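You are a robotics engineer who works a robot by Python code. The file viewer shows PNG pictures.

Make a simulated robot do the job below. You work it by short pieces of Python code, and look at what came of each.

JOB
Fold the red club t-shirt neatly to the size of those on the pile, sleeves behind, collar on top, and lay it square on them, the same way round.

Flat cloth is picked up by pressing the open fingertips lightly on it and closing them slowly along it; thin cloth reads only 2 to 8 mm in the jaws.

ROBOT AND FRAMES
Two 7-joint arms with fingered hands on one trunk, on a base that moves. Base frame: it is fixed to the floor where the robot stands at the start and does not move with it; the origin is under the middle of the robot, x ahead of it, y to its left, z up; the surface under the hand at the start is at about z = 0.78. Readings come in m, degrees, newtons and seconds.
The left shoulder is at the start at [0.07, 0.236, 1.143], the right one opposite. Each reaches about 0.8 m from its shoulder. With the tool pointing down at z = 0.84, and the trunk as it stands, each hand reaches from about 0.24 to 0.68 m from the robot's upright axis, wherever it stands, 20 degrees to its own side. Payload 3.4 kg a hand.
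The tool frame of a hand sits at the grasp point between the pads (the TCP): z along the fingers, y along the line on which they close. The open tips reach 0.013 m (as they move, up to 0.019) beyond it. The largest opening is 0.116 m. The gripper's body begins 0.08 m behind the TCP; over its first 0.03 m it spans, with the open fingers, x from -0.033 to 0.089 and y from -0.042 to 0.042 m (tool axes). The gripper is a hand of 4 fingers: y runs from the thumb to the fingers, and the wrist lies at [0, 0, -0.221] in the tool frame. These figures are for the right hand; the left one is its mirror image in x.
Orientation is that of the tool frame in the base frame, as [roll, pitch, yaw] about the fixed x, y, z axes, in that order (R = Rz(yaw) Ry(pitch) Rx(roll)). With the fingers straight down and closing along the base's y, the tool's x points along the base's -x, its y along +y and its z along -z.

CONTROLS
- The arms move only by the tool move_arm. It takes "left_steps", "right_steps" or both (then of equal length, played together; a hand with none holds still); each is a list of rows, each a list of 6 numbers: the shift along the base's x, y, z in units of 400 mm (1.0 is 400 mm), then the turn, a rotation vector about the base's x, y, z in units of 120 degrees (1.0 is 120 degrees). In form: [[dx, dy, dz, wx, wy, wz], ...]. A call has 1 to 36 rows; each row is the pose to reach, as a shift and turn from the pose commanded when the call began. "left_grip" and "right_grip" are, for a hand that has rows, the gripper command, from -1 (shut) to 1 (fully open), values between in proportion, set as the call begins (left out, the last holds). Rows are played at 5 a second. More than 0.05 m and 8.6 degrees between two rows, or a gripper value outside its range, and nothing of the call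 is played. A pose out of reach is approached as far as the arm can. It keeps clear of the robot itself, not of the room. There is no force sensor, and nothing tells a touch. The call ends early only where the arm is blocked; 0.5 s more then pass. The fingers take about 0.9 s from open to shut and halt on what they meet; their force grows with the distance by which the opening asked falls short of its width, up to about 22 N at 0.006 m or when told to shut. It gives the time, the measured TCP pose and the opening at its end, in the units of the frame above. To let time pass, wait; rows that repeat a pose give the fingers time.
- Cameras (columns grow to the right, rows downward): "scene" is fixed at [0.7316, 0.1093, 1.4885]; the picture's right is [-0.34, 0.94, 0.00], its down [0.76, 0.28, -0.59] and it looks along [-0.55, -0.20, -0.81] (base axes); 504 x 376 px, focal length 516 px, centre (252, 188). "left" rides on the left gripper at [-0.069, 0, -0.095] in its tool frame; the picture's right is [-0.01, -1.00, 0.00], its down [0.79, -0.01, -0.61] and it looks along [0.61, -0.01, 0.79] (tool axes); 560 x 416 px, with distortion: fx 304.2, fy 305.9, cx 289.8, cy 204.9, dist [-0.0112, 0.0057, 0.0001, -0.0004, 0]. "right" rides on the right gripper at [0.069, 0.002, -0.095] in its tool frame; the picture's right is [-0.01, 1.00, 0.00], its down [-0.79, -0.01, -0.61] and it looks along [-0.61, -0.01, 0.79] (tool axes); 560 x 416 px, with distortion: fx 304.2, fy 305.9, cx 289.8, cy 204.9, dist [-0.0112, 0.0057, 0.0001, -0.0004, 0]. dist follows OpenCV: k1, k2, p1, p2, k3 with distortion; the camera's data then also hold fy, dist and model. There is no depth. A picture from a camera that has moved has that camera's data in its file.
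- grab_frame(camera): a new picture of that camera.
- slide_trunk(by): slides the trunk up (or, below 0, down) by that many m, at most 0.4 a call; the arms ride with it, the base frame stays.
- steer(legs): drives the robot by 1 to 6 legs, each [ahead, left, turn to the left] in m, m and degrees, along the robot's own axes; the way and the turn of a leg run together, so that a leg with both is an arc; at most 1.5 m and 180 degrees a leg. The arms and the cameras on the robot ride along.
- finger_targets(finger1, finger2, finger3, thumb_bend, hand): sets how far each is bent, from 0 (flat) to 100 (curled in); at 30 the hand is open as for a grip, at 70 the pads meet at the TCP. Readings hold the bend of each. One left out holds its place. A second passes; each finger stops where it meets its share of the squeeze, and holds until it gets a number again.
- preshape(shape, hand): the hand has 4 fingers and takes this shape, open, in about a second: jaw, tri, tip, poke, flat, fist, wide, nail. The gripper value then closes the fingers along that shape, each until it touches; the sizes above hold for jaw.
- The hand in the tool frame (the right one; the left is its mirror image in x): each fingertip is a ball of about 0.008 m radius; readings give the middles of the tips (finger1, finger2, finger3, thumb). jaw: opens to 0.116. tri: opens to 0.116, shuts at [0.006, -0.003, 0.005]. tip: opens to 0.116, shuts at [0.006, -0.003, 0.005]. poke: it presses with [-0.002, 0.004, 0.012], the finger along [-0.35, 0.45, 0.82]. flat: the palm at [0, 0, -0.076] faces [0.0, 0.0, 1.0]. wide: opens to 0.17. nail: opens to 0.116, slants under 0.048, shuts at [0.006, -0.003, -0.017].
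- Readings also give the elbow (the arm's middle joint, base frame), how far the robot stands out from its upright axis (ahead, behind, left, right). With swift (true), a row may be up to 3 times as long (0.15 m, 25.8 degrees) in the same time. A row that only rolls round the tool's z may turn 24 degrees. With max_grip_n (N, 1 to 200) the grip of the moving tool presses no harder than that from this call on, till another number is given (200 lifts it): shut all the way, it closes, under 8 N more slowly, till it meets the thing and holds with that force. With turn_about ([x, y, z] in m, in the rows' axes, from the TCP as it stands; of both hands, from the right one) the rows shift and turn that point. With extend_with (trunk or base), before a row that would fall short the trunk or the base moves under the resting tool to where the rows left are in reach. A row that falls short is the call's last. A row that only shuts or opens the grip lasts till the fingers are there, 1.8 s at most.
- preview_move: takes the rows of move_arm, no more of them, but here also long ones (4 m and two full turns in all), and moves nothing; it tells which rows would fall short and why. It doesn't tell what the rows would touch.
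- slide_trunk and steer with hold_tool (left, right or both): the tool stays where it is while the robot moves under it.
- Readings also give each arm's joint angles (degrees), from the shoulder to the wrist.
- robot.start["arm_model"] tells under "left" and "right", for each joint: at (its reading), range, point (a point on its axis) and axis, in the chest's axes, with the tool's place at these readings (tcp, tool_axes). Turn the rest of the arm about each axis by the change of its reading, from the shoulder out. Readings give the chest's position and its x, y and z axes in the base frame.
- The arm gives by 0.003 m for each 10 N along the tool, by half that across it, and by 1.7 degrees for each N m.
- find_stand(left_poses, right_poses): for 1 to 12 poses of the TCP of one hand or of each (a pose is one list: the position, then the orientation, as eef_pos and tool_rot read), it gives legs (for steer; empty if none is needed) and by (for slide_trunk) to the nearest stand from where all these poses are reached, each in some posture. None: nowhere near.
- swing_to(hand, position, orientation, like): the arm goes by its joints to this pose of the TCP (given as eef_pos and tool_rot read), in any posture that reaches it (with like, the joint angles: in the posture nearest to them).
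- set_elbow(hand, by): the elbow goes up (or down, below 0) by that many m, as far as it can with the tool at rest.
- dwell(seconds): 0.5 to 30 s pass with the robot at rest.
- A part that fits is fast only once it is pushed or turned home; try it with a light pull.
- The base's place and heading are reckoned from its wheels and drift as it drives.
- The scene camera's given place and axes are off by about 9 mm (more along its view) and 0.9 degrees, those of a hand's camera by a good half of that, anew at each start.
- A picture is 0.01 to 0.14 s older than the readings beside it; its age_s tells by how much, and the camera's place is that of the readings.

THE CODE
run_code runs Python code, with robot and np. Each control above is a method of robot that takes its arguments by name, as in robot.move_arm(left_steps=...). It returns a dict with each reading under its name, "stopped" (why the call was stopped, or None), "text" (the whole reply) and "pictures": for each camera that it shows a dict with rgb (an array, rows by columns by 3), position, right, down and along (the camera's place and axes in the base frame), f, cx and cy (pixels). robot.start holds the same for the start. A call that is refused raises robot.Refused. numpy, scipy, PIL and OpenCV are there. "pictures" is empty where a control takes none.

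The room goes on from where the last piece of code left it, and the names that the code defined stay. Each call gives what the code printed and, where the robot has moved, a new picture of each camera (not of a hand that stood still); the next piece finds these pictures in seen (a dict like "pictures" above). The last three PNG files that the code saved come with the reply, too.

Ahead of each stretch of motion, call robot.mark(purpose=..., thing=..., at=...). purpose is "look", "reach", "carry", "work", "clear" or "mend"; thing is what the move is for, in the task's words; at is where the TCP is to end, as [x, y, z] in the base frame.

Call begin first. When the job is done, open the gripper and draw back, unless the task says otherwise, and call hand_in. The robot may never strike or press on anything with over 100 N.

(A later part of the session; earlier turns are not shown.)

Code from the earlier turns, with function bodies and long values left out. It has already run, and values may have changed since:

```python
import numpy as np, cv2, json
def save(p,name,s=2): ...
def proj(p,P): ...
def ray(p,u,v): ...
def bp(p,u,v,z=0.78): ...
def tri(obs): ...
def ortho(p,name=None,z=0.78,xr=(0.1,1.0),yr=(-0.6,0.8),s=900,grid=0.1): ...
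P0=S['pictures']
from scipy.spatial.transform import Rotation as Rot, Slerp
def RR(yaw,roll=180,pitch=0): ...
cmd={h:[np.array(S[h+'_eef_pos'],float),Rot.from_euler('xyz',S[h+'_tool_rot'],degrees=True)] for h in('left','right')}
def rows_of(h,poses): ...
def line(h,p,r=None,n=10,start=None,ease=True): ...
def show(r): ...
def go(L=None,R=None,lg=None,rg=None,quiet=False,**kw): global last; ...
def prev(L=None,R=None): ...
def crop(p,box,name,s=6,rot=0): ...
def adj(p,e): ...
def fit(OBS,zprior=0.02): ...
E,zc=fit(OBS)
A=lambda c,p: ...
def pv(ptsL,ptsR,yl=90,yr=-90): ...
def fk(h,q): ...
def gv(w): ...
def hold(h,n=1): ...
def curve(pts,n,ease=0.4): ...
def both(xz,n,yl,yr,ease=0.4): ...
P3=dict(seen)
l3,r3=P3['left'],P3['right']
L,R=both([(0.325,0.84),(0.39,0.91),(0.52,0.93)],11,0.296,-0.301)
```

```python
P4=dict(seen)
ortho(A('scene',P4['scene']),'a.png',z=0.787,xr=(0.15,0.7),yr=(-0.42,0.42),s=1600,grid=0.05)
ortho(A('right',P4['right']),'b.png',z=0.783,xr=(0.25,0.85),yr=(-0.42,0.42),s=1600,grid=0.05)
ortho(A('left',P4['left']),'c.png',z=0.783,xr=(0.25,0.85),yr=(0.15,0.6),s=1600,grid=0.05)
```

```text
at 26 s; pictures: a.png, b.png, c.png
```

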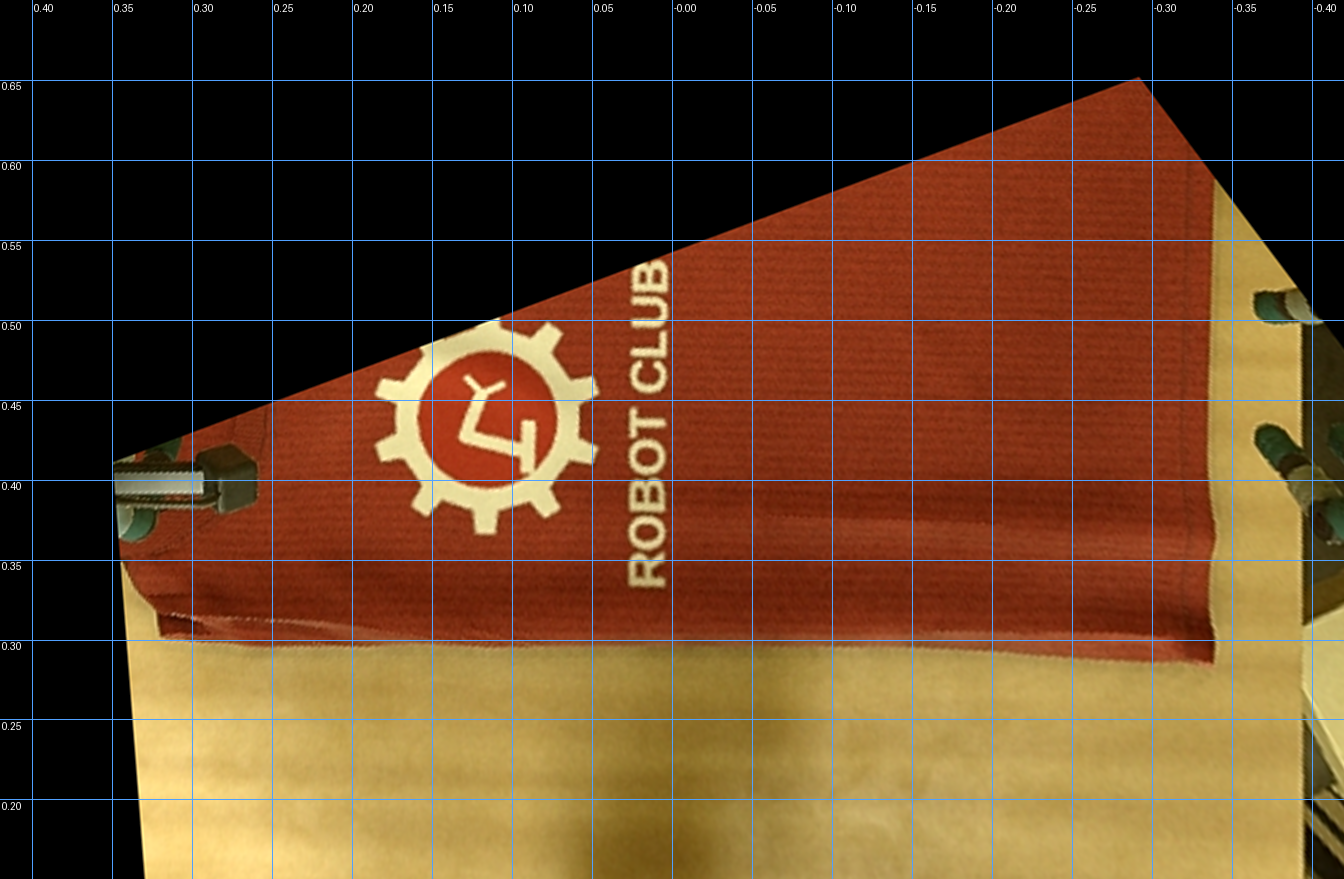

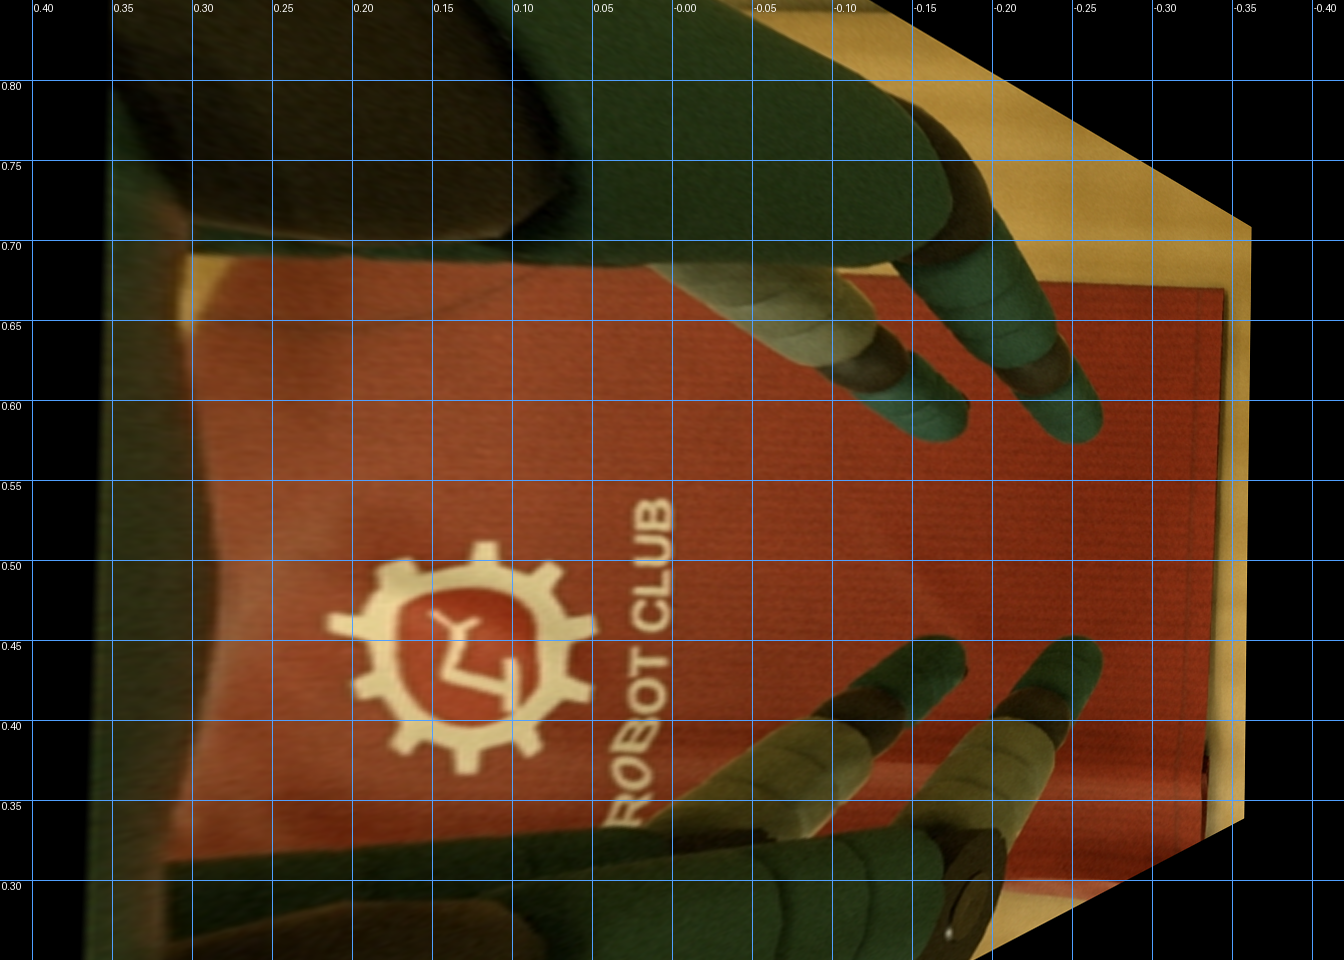

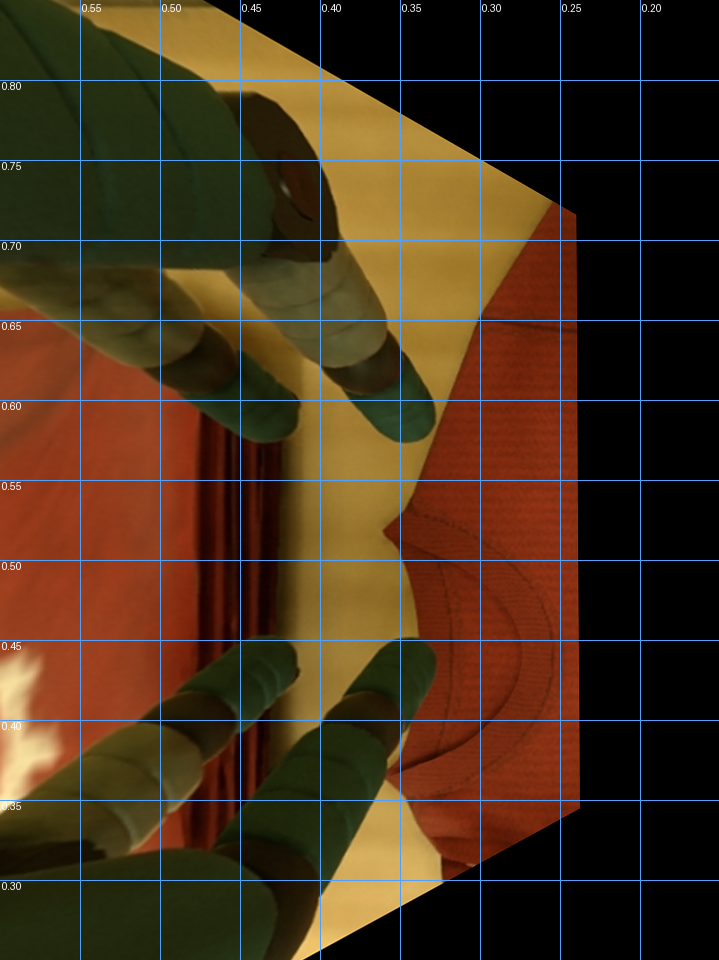

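```python
def path(h,pts,n,r=None,ease=0.4):
    p0,r0=cmd[h]; c=curve([p0]+list(pts),n,ease)
    if r is None: return [(p,r0) for p in c]
    sl=Slerp([0,1],Rot.concatenate([r0,r])); t=np.arange(1,n+1)/n; t=(1-ease)*t+ease*(3*t*t-2*t**3)
    return [(p,sl(min(tt,1))) for p,tt in zip(c,t)]
robot.mark(purpose='reach',thing='red club t-shirt, far fold line at shoulder and hem',at=[0.582,0.290,0.7925])
L=path('left',[(0.572,0.291,0.86),(0.582,0.290,0.815),(0.582,0.290,0.7925)],11,ease=0.7)
R=path('right',[(0.556,-0.305,0.86),(0.565,-0.306,0.815),(0.565,-0.306,0.792)],11,ease=0.7)
r=go(L,R)
print(r['left_fingertips'],r['right_fingertips'])
```

```text
t 29.0 stopped None
left [0.5807, 0.2901, 0.7951] [-180.0, 0.1, 90.0] w 0.0505 j [73.7, 38.0, -85.5, 61.0, -98.6, 78.8, -156.7] elb [0.294, 0.382, 1.08]
right [0.5635, -0.306, 0.7952] [-179.8, 0.0, -90.0] w 0.0503 j [70.2, 43.3, -80.8, 67.8, -101.8, 80.2, 24.3] elb [0.277, -0.403, 1.074]
base [-0.0028, -0.0011, -0.2] chest [0.0025, -0.0, 1.1433]
[[-0.0195, 0.0331, 0.0037], [0.0185, 0.0324, 0.0046], [0.0188, -0.0329, 0.0045], [-0.0182, -0.0332, 0.005]] [[0.019, 0.0327, 0.0051], [-0.0198, 0.0326, 0.0041], [-0.0182, -0.0337, 0.0048], [0.0179, -0.0328, 0.0052]]
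at 29 s; pictures: scene, right, left
```

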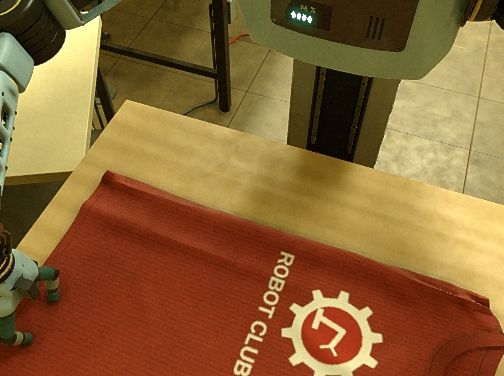

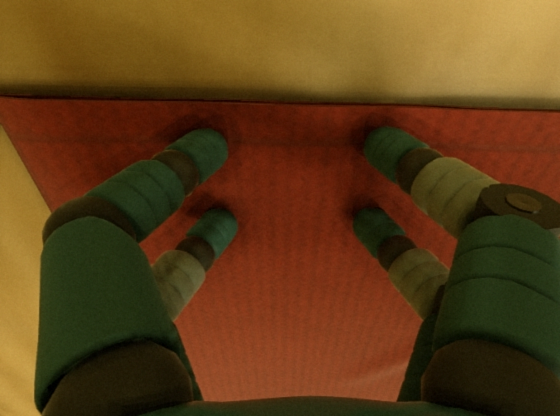

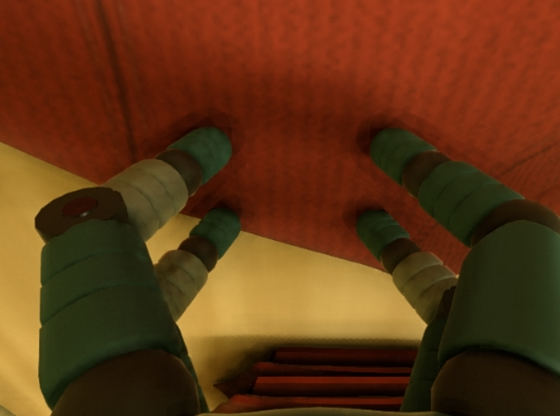

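```python
robot.mark(purpose='work',thing='red club t-shirt, pinch the far fold line',at=[0.562,0.290,0.793])
L=line('left',[0.562,0.290,0.793],n=4,ease=False);R=line('right',[0.545,-0.306,0.7928],n=4,ease=False)
r=go(L+[L[-1]]*2,R+[R[-1]]*2,-1,-1,max_grip_n=7)
print(r['left_fingertips'],r['right_fingertips'])
```

```text
t 30.9 stopped None
left [0.5603, 0.29, 0.7959] [179.9, 0.1, 90.0] w 0.0055 j [73.1, 42.8, -85.7, 69.5, -99.1, 78.7, -152.9] elb [0.281, 0.401, 1.081]
right [0.5433, -0.3059, 0.796] [-179.8, 0.0, -90.0] w 0.0055 j [69.2, 47.6, -80.8, 75.4, -102.1, 80.2, 27.6] elb [0.263, -0.419, 1.075]
base [-0.0029, -0.0011, -0.2] chest [0.0018, 0.0, 1.1432]
[[-0.0189, 0.0144, 0.0042], [0.0187, 0.0121, 0.0051], [0.0183, -0.0121, 0.0053], [-0.0191, -0.0101, 0.0053]] [[0.0191, 0.0104, 0.0049], [-0.0192, 0.011, 0.0045], [-0.0193, -0.0153, 0.0047], [0.0178, -0.0108, 0.0052]]
at 31 s; pictures: scene, right, left
```

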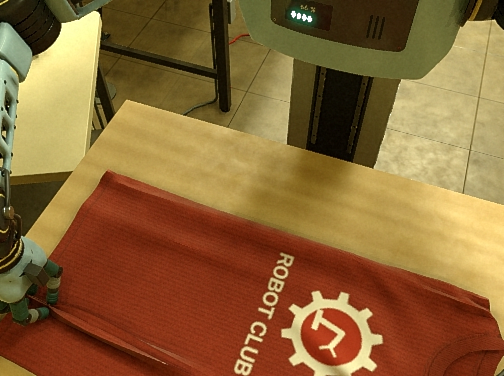

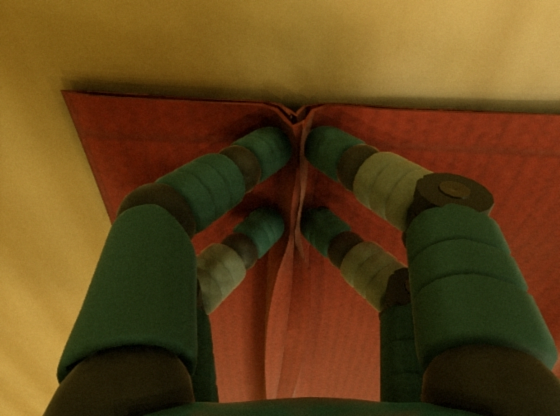

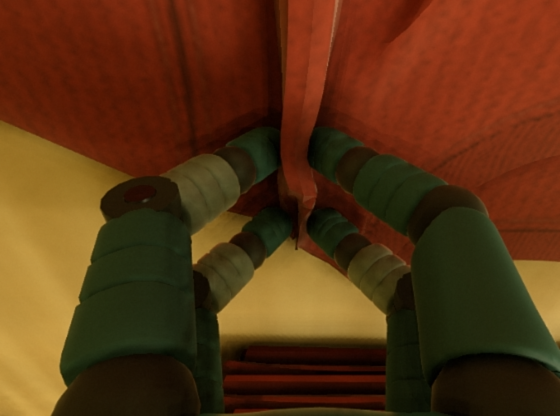

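```python
arc=[(0.260,0.008),(0.252,0.035),(0.225,0.10),(0.17,0.175),(0.10,0.222),(0.055,0.24)]
robot.mark(purpose='work',thing='red club t-shirt, lift the far fold line till the sleeve hangs free',at=[0.356,0.291,1.035])
L=hold('left')+path('left',[(0.301+d,0.291,0.795+H) for d,H in arc],20,ease=0.6)
R=hold('right')+path('right',[(0.285+d,-0.307,0.795+H) for d,H in arc],20,ease=0.6)
p=prev(L,R)
if 'every row' in p['text']: r=go(L,R,-1,-1,max_grip_n=22)
```

```text
every row is in reach
left fingertips at the last pose, as now bent (base frame): [[0.367, 0.272, 1.029], [0.365, 0.31, 1.029], [0.345, 0.31, 1.029], [0.349, 0.272, 1.029]]
right fingertips at the last pose, as now bent (base frame): [[0.329, -0.326, 1.03], [0.331, -0.288, 1.03], [0.351, -0.288, 1.03], [0.348, -0.325, 1.03]]
t 36.5 stopped None
left [0.3547, 0.2911, 1.035] [179.8, 0.0, 90.0] w 0.0 j [91.3, 78.1, -68.1, 127.2, -75.5, 107.9, -128.5] elb [0.152, 0.498, 1.156]
right [0.3385, -0.3069, 1.0354] [-179.8, 0.0, -90.0] w 0.0005 j [87.7, 83.2, -63.7, 129.8, -74.5, 108.3, 49.1] elb [0.128, -0.505, 1.154]
base [-0.0028, -0.0011, -0.2] chest [0.0016, 0.0, 1.1434]
at 37 s; pictures: scene, right, left
```

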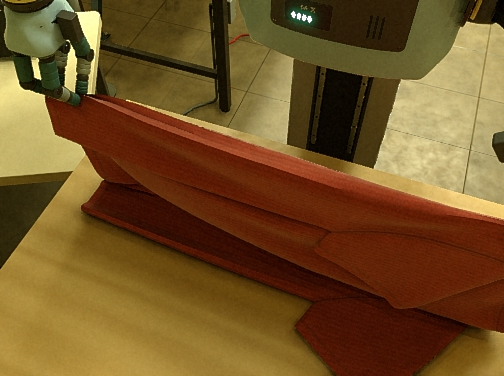

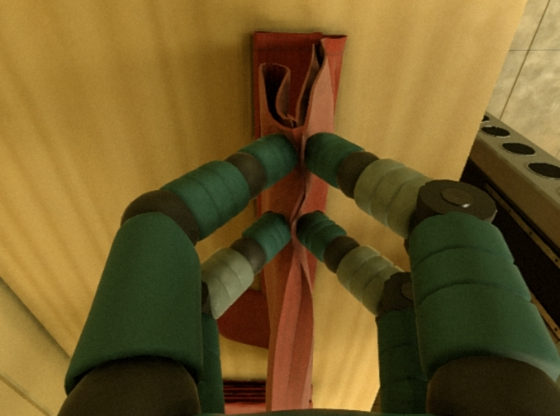

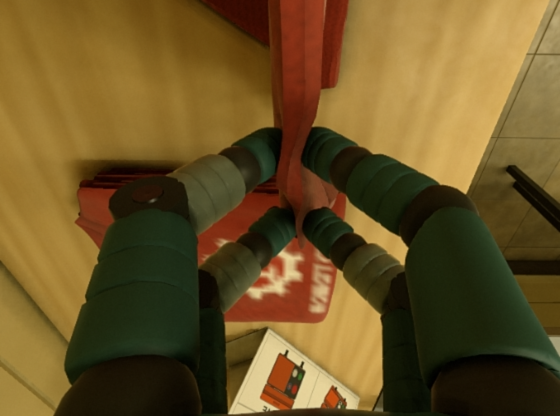

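```python
P5=dict(seen)
save(P5['scene'],'a.png',2.8); crop(P5['right'],(200,0,400,260),'b.png',4)
ortho(A('scene',P5['scene']),'c.png',z=0.785,xr=(0.15,0.7),yr=(-0.42,0.42),s=1600,grid=0.05)
```

```text
at 37 s; pictures: a.png, b.png, c.png
```

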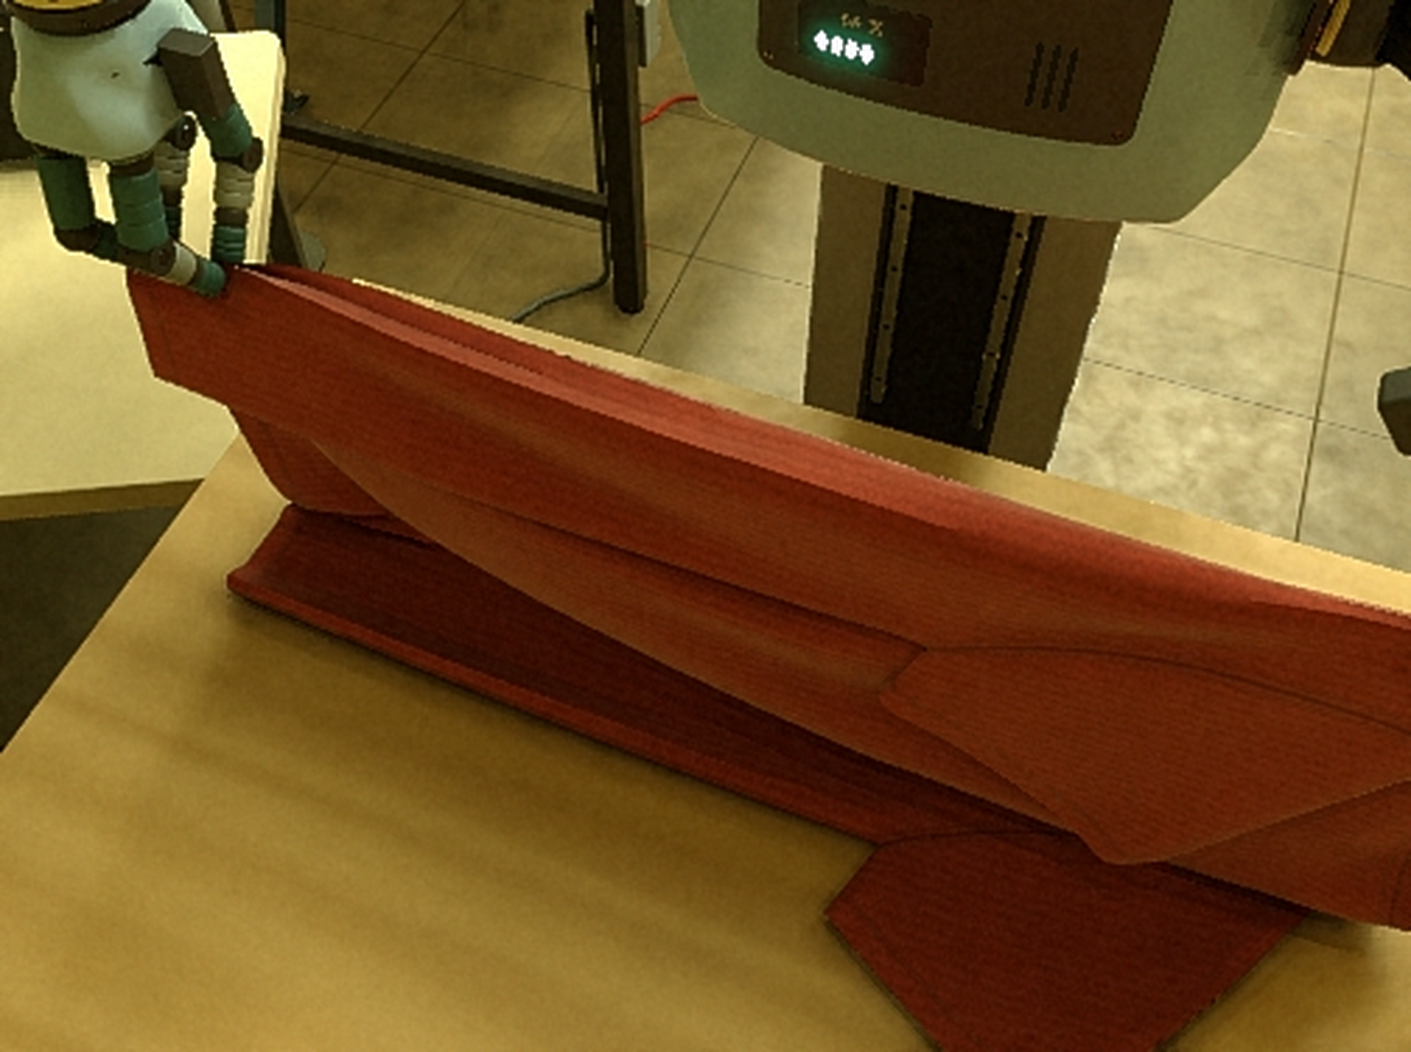

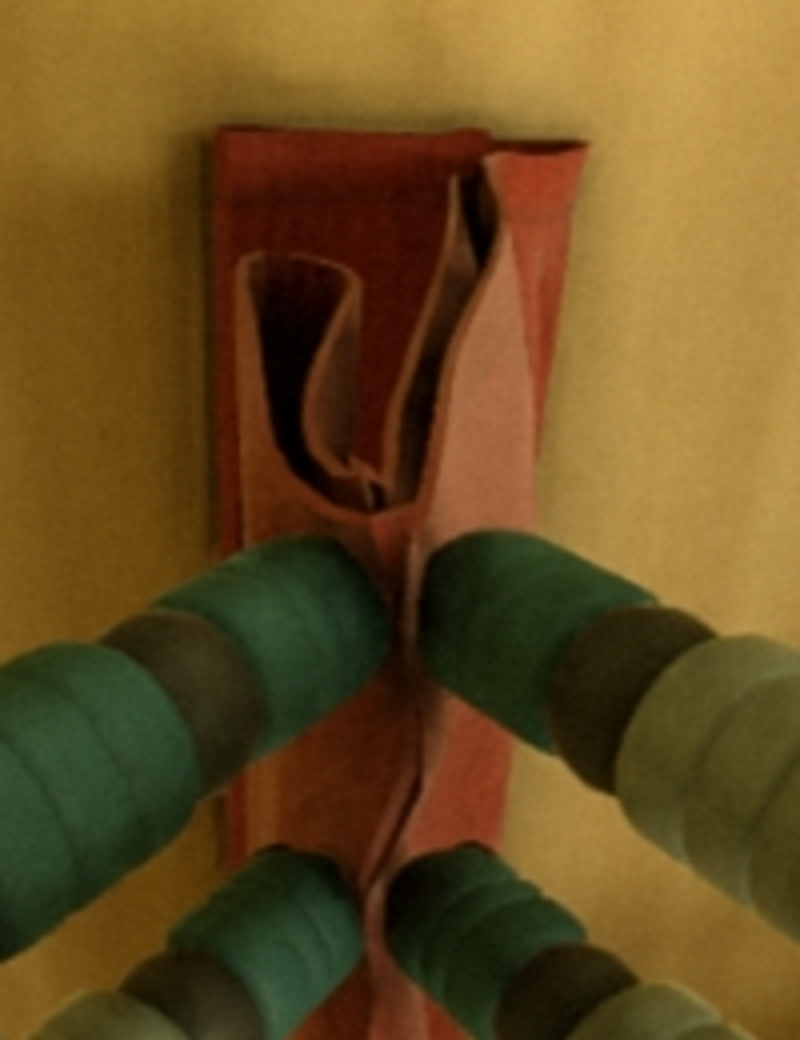

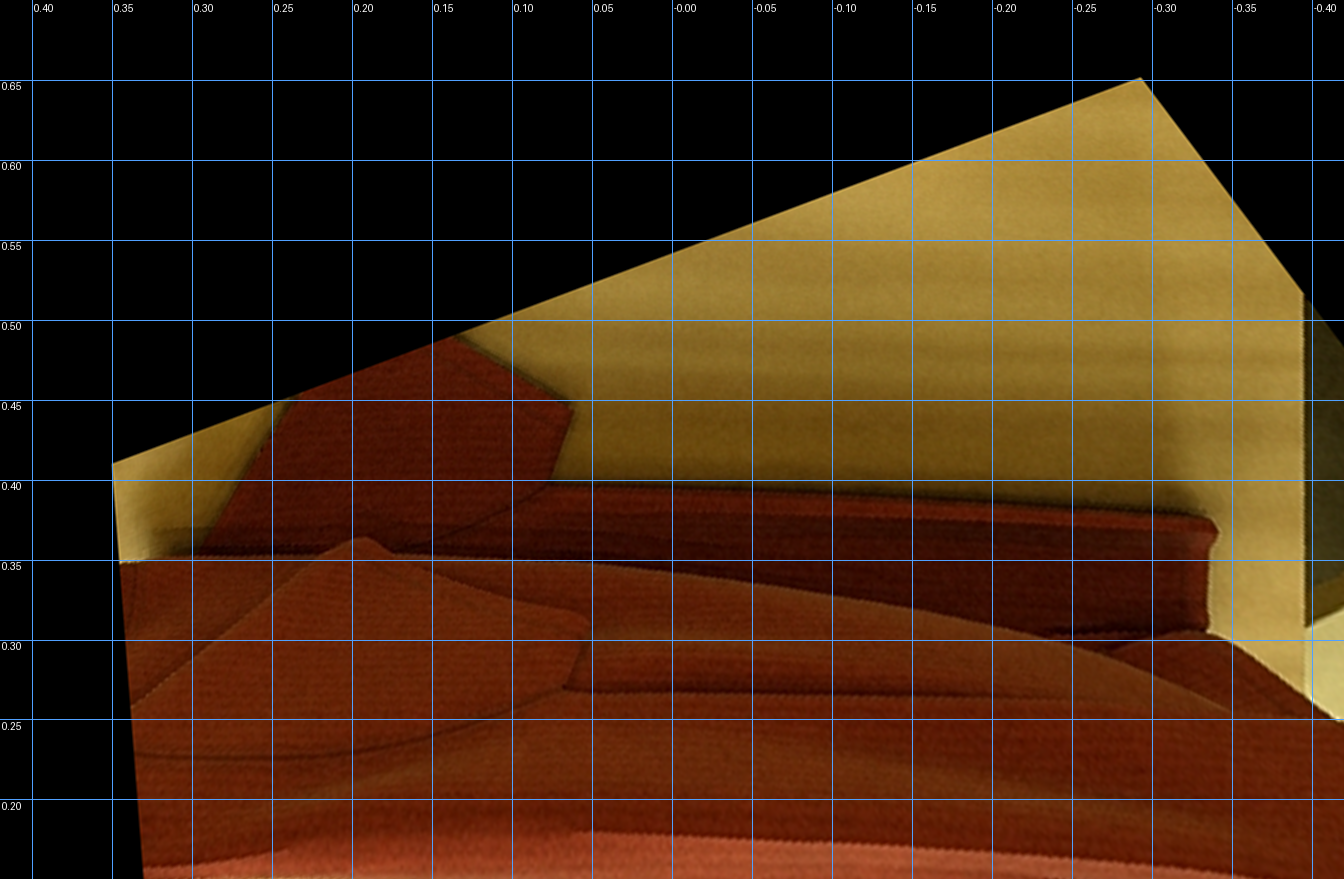

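```python
arc2=[(0.115,0.212),(0.19,0.13),(0.245,0.045),(0.264,0.011)]
robot.mark(purpose='work',thing='red club t-shirt, lay the far side and sleeve under',at=[0.565,0.291,0.806])
L=path('left',[(0.301+d,0.291,0.795+H) for d,H in arc2],22,ease=0.5)
R=path('right',[(0.285+d,-0.307,0.795+H) for d,H in arc2],22,ease=0.5)
r=go(L,R)
```

```text
t 42.0 stopped None
left [0.5641, 0.2908, 0.8066] [-180.0, 0.1, 90.0] w 0.0 j [74.5, 43.0, -85.8, 69.7, -98.5, 79.9, -152.9] elb [0.282, 0.402, 1.087]
right [0.5477, -0.3072, 0.8068] [-180.0, 0.0, -90.0] w 0.0005 j [71.4, 47.8, -82.0, 75.2, -100.7, 81.0, 27.4] elb [0.265, -0.419, 1.082]
base [-0.0028, -0.0011, -0.2] chest [0.0039, -0.0002, 1.1433]
at 42 s; pictures: scene, right, left
```

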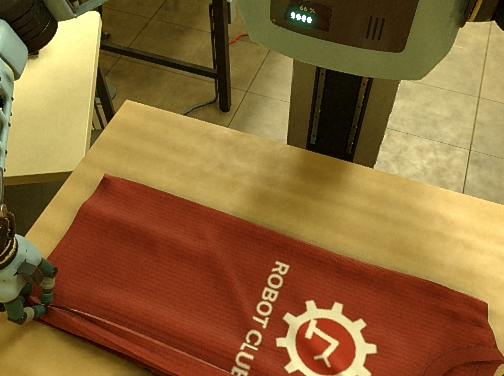

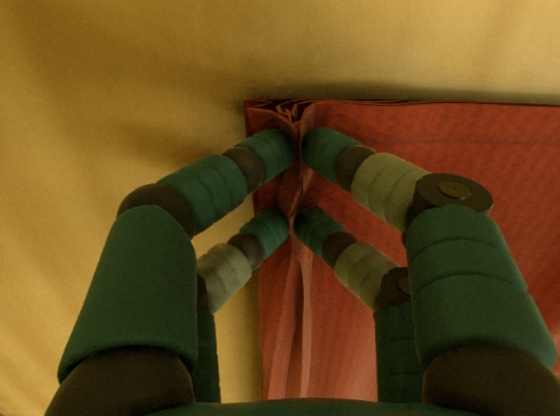

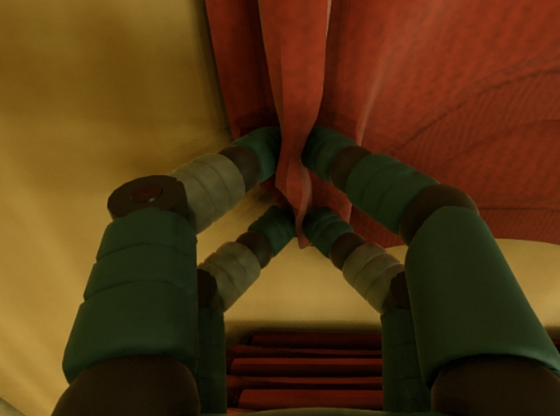

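```python
P6=dict(seen)
ortho(A('scene',P6['scene']),'a.png',z=0.79,xr=(0.2,0.7),yr=(-0.42,0.42),s=1600,grid=0.05)
crop(P6['right'],(200,60,440,260),'b.png',5); save(P6['left'],'c.png',2.2)
print(bp(A('right',P6['right']),245,101,0.786),bp(A('left',P6['left']),233,139,0.786),bp(A('left',P6['left']),205,0,0.786))
```

```text
[ 0.56429876 -0.34090189  0.786     ] [0.59222261 0.27385611 0.786     ] [0.59598111 0.22707165 0.786     ]
at 42 s; pictures: a.png, b.png, c.png
```

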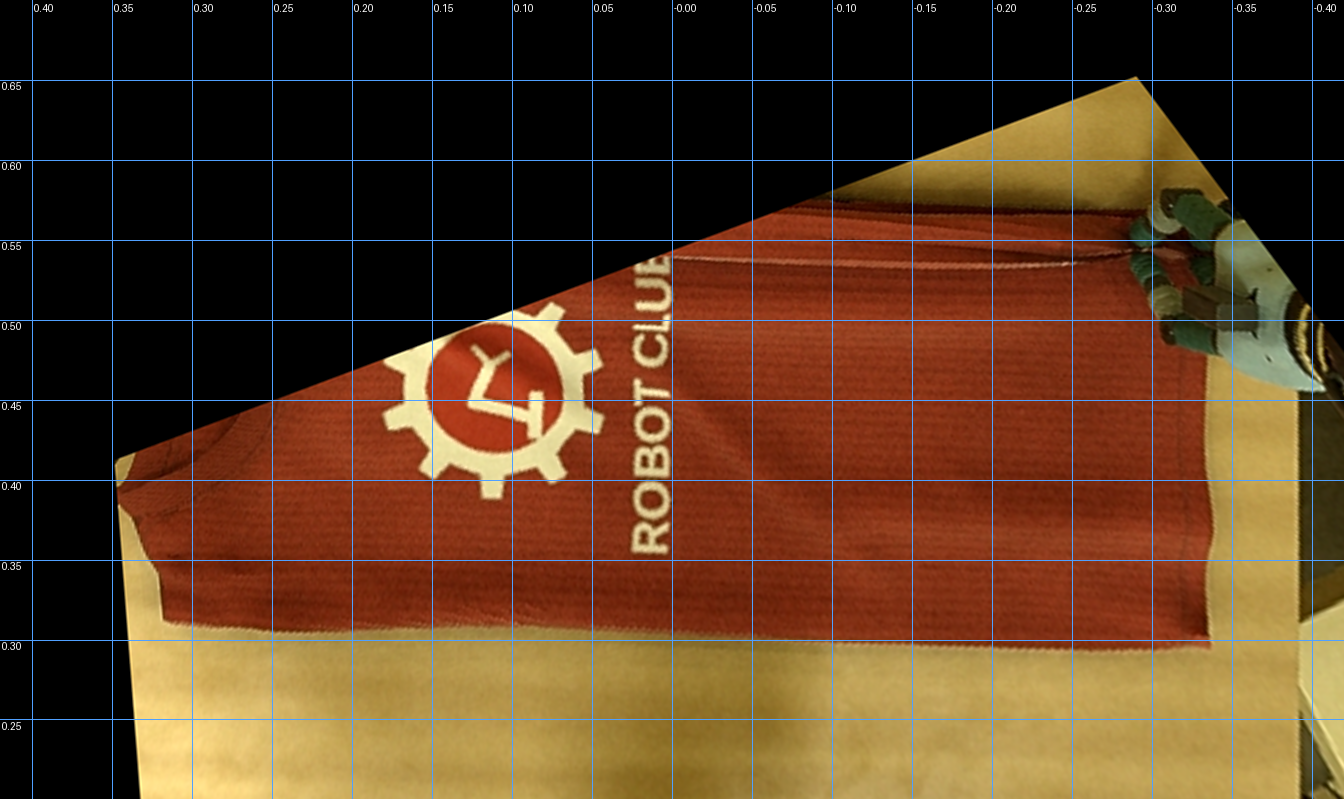

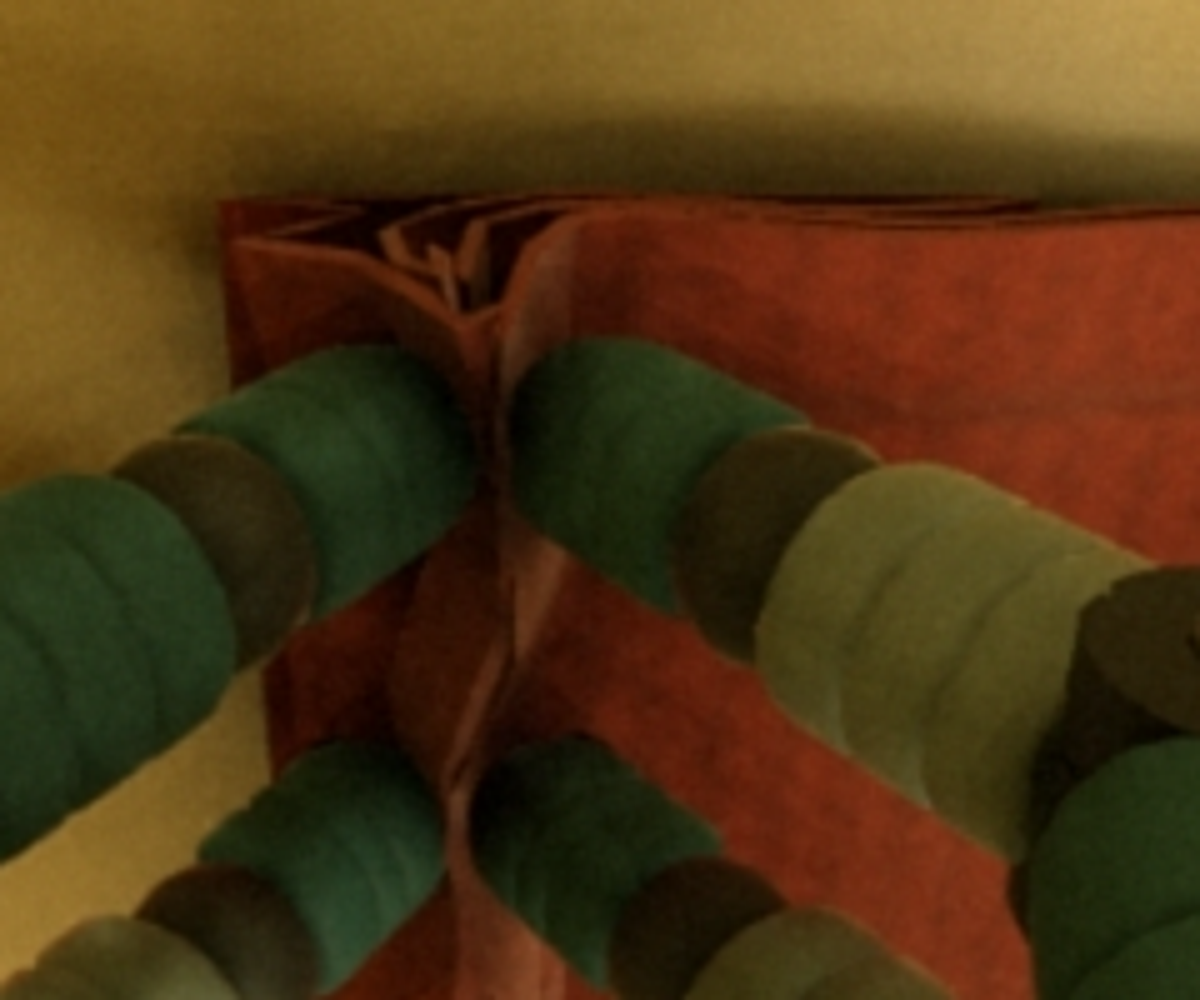

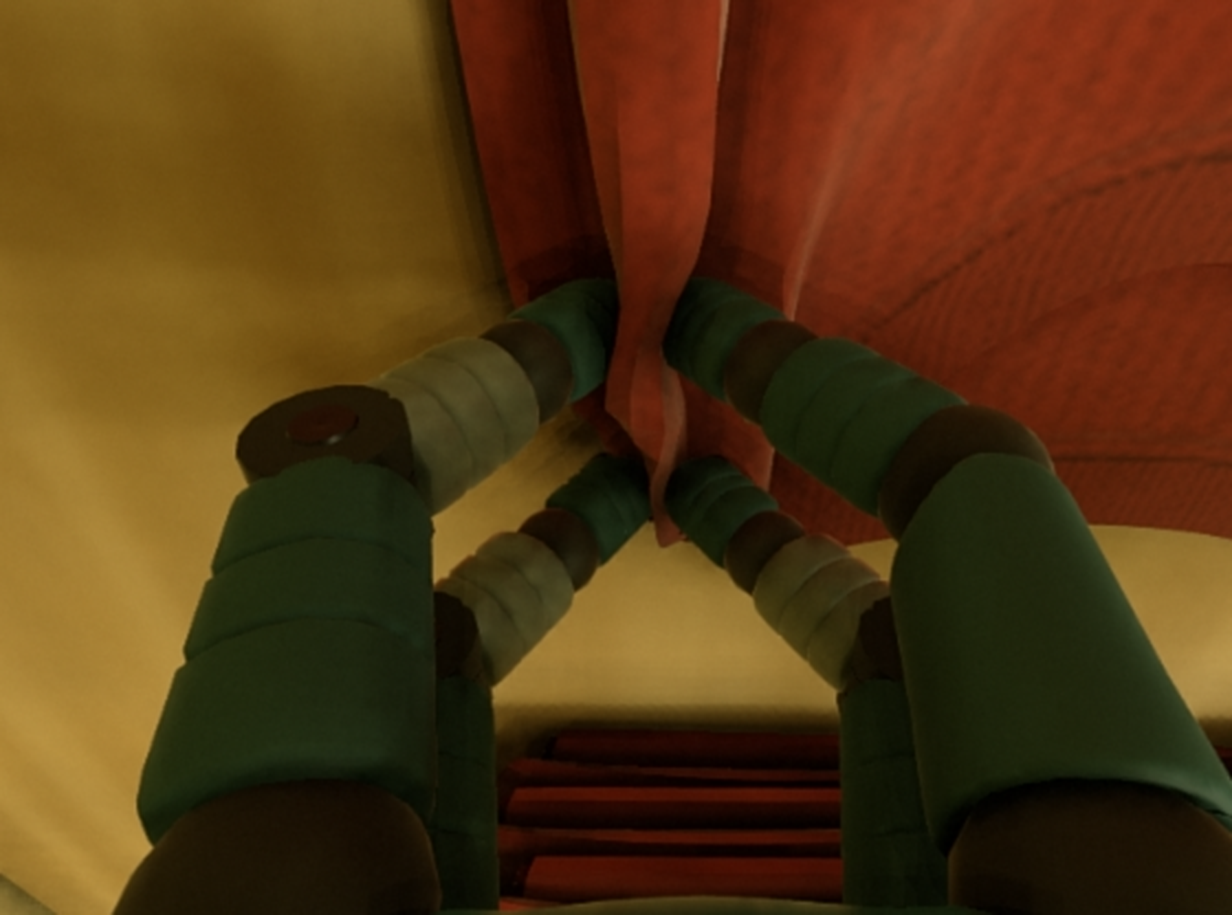

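```python
Ty=lambda a:Rot.from_rotvec([0,a,0],degrees=True)
up=[(0.53,0.832),(0.42,0.93),(0.302,1.04)]
L=path('left',[(x,0.291,z) for x,z in up],18,r=Ty(7)*RR(90),ease=0.5)
R=path('right',[(x-0.014,-0.307,z) for x,z in up],18,r=Ty(7)*RR(-90),ease=0.5)
p=prev(L,R)
if 'every row' in p['text']:
    robot.mark(purpose='mend',thing='red club t-shirt, raise the far fold to lay its flap deeper',at=[0.302,0.291,1.04])
    r=go(L,R)
```

```text
every row is in reach
left fingertips at the last pose, as now bent (base frame): [[0.311, 0.272, 1.034], [0.308, 0.31, 1.034], [0.291, 0.31, 1.037], [0.295, 0.272, 1.036]]
right fingertips at the last pose, as now bent (base frame): [[0.277, -0.326, 1.037], [0.279, -0.288, 1.036], [0.296, -0.288, 1.034], [0.294, -0.325, 1.035]]
t 46.6 stopped None
left [0.3006, 0.2908, 1.0407] [-172.9, -0.1, 89.9] w 0.0 j [91.9, 81.9, -66.3, 132.4, -66.0, 112.6, -124.5] elb [0.134, 0.503, 1.157]
right [0.2868, -0.307, 1.0405] [173.2, 0.0, -90.0] w 0.0005 j [87.5, 87.5, -61.1, 134.6, -65.3, 112.8, 52.1] elb [0.108, -0.508, 1.156]
base [-0.0028, -0.0011, -0.2] chest [0.002, -0.0001, 1.1433]
at 47 s; pictures: scene, right, left
```

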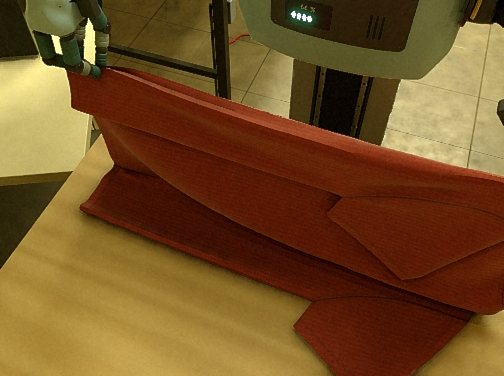

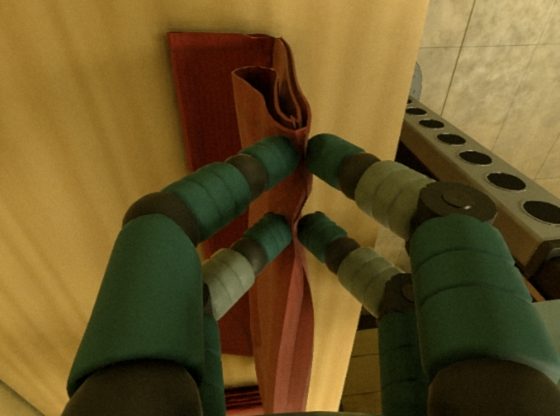

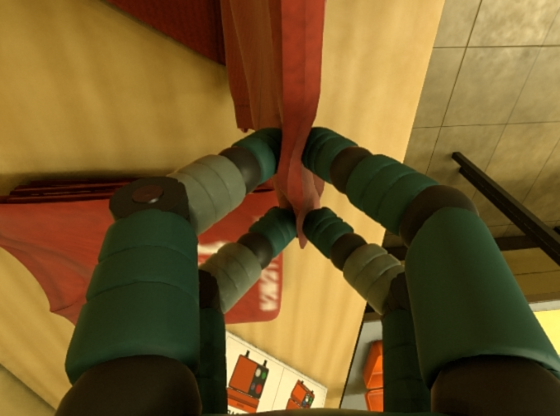

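```python
dn=[(0.337,1.003),(0.44,0.897),(0.512,0.828),(0.562,0.809)]
L=path('left',[(x,0.291,z) for x,z in dn],24,ease=0.5)
R=path('right',[(x-0.015,-0.307,z) for x,z in dn],24,ease=0.5)
robot.mark(purpose='work',thing='red club t-shirt, lay the far side and sleeve under',at=[0.562,0.291,0.809])
r=go(L,R)
```

```text
t 52.7 stopped None
left [0.56, 0.2907, 0.8096] [-172.8, -0.1, 89.9] w 0.0 j [74.8, 37.3, -84.6, 59.7, -95.9, 87.1, -157.7] elb [0.297, 0.379, 1.085]
right [0.5451, -0.3069, 0.8095] [173.1, 0.0, -89.9] w 0.0005 j [72.0, 42.3, -80.8, 65.8, -98.2, 88.0, 22.9] elb [0.282, -0.399, 1.08]
base [-0.0028, -0.0011, -0.2] chest [0.0038, -0.0001, 1.1435]
at 53 s; pictures: scene, right, left
```

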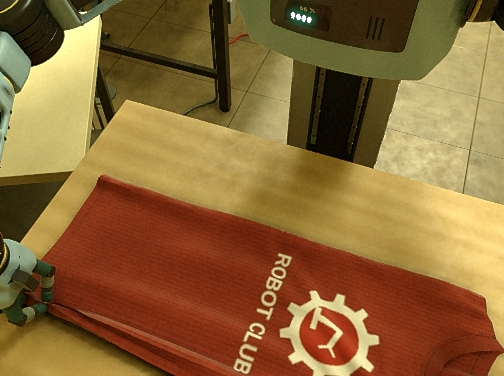

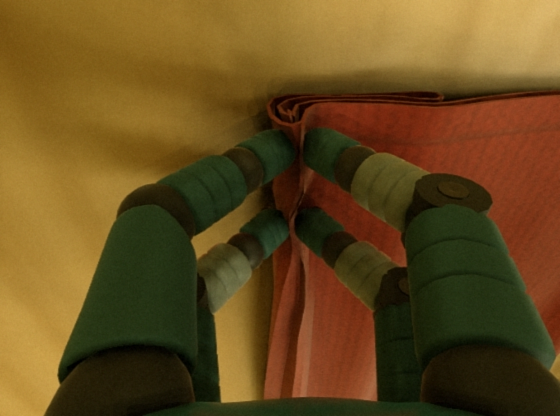

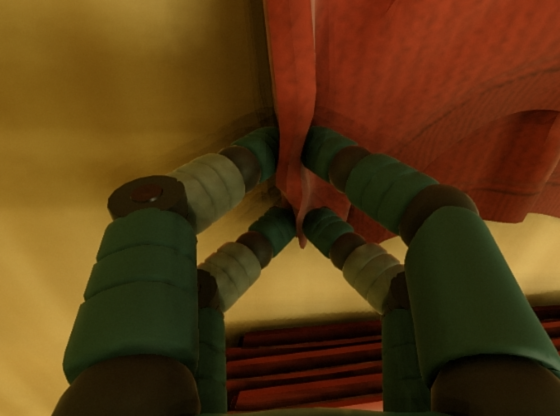

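```python
P7=dict(seen)
ortho(A('scene',P7['scene']),'a.png',z=0.79,xr=(0.2,0.7),yr=(-0.42,0.42),s=1600,grid=0.05)
crop(P7['right'],(230,60,500,260),'b.png',5); save(P7['left'],'c.png',2.2)
print(bp(A('right',P7['right']),443,96,0.786),bp(A('right',P7['right']),268,105,0.79))
```

```text
[ 0.47951721 -0.33838406  0.786     ] [ 0.55078913 -0.33989231  0.79      ]
at 53 s; pictures: a.png, b.png, c.png
```

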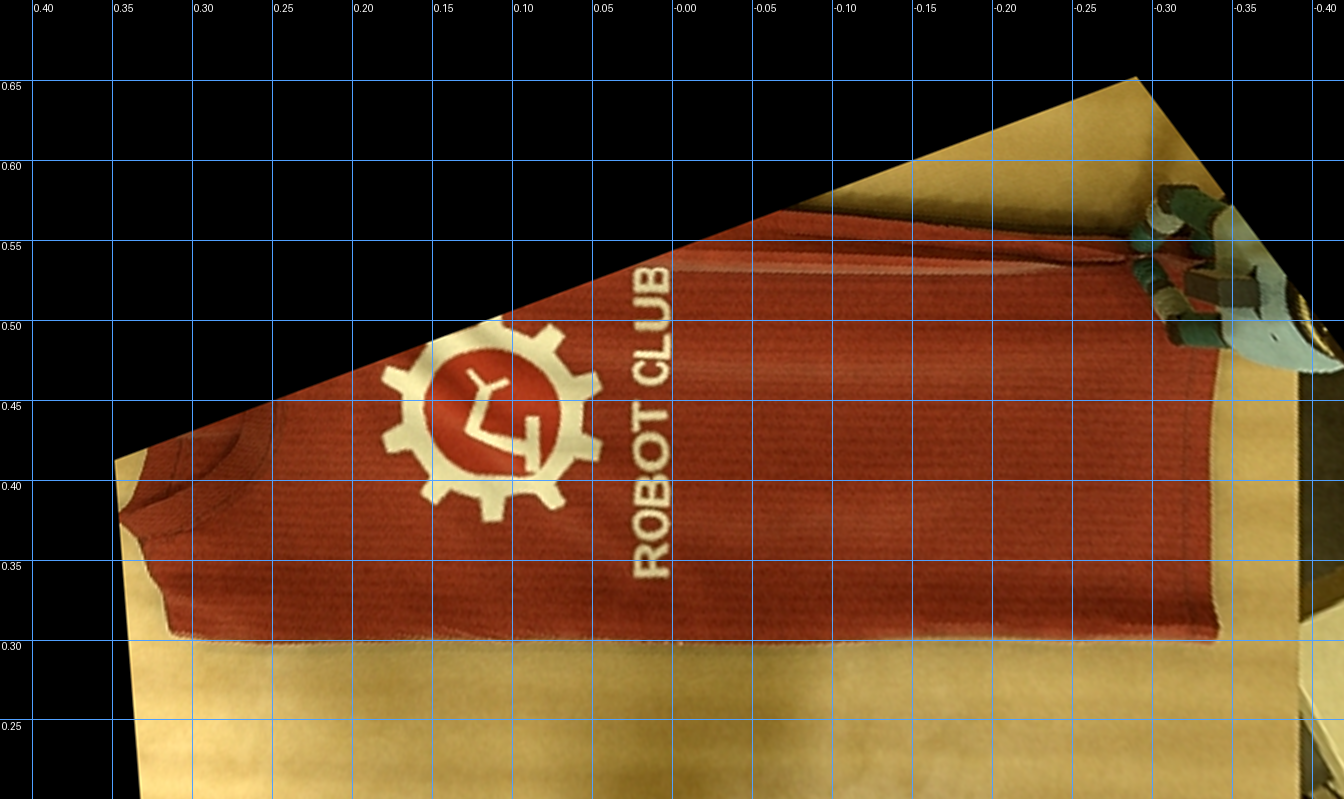

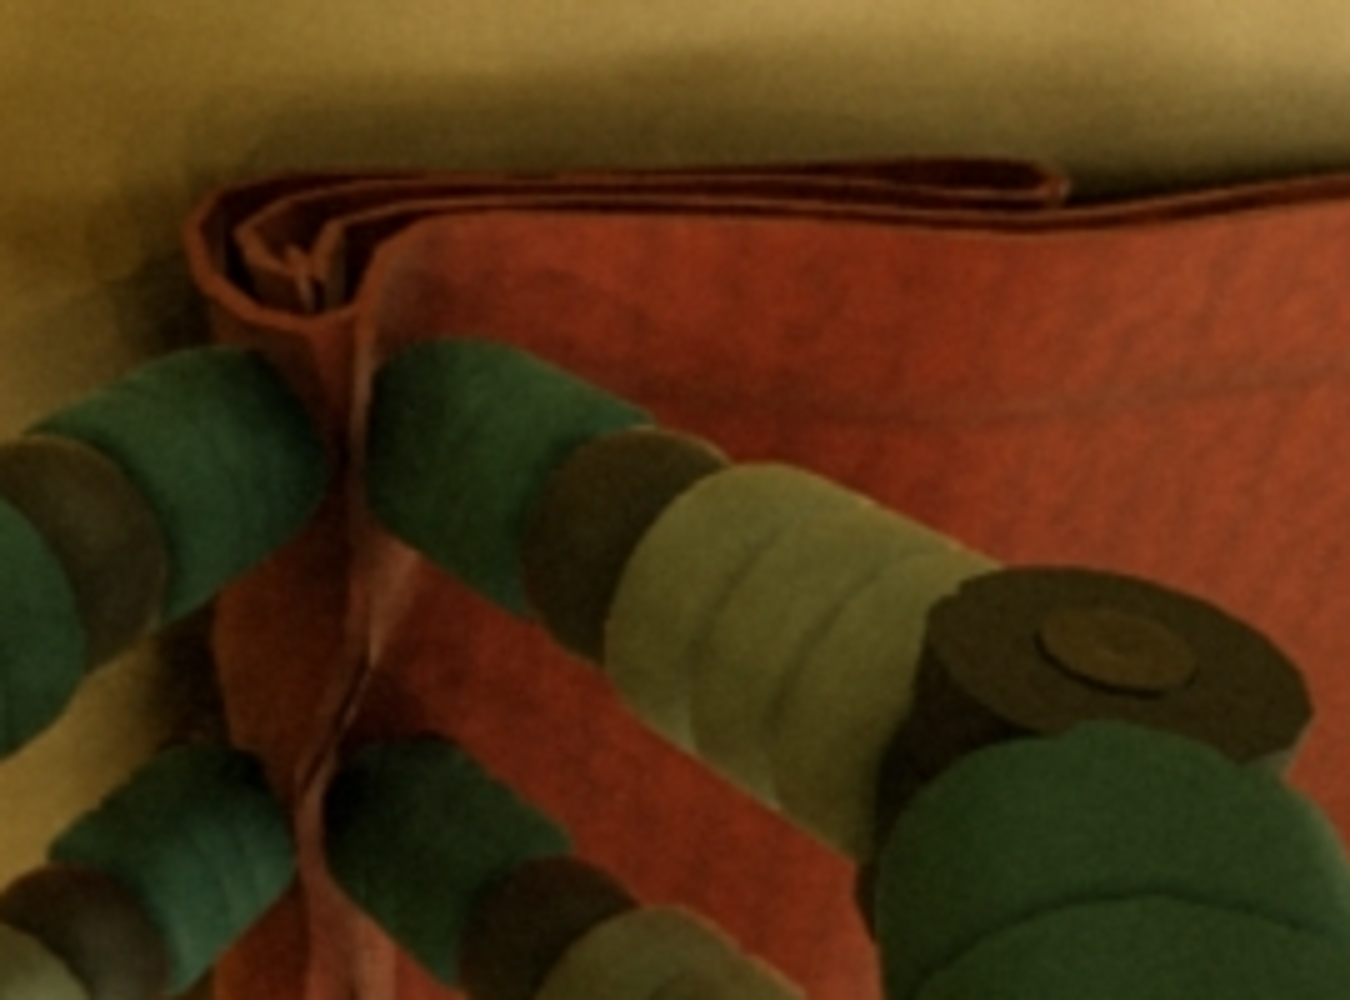

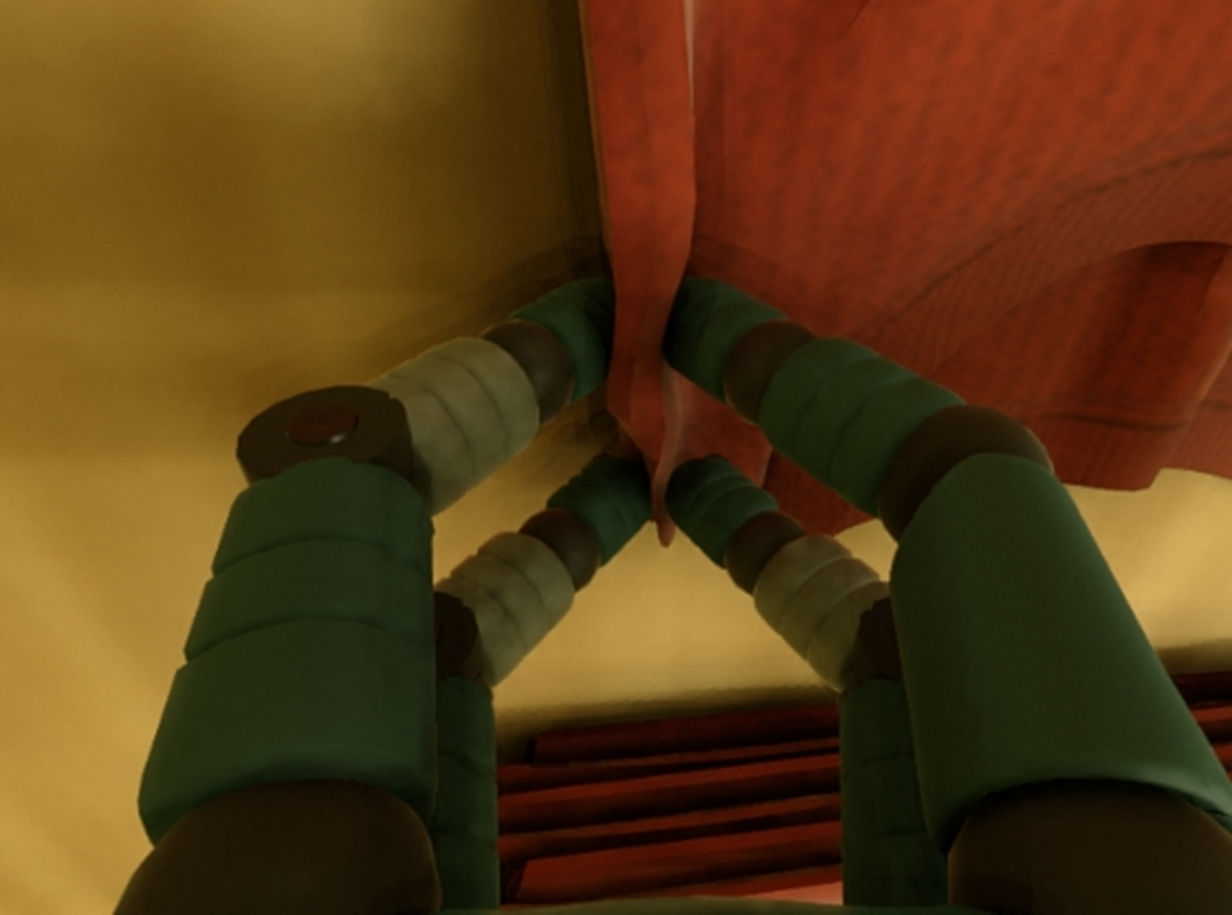

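```python
save(P5['left'],'a.png',2.5)
ortho(A('left',P5['left']),'b.png',z=0.0,xr=(-0.8,0.6),yr=(0.0,2.0),s=600,grid=0.2)
ortho(A('left',P0['left']),'c.png',z=0.0,xr=(-1.6,0.2),yr=(-0.5,1.8),s=500,grid=0.2)
```

```text
at 53 s; pictures: a.png, b.png, c.png
```

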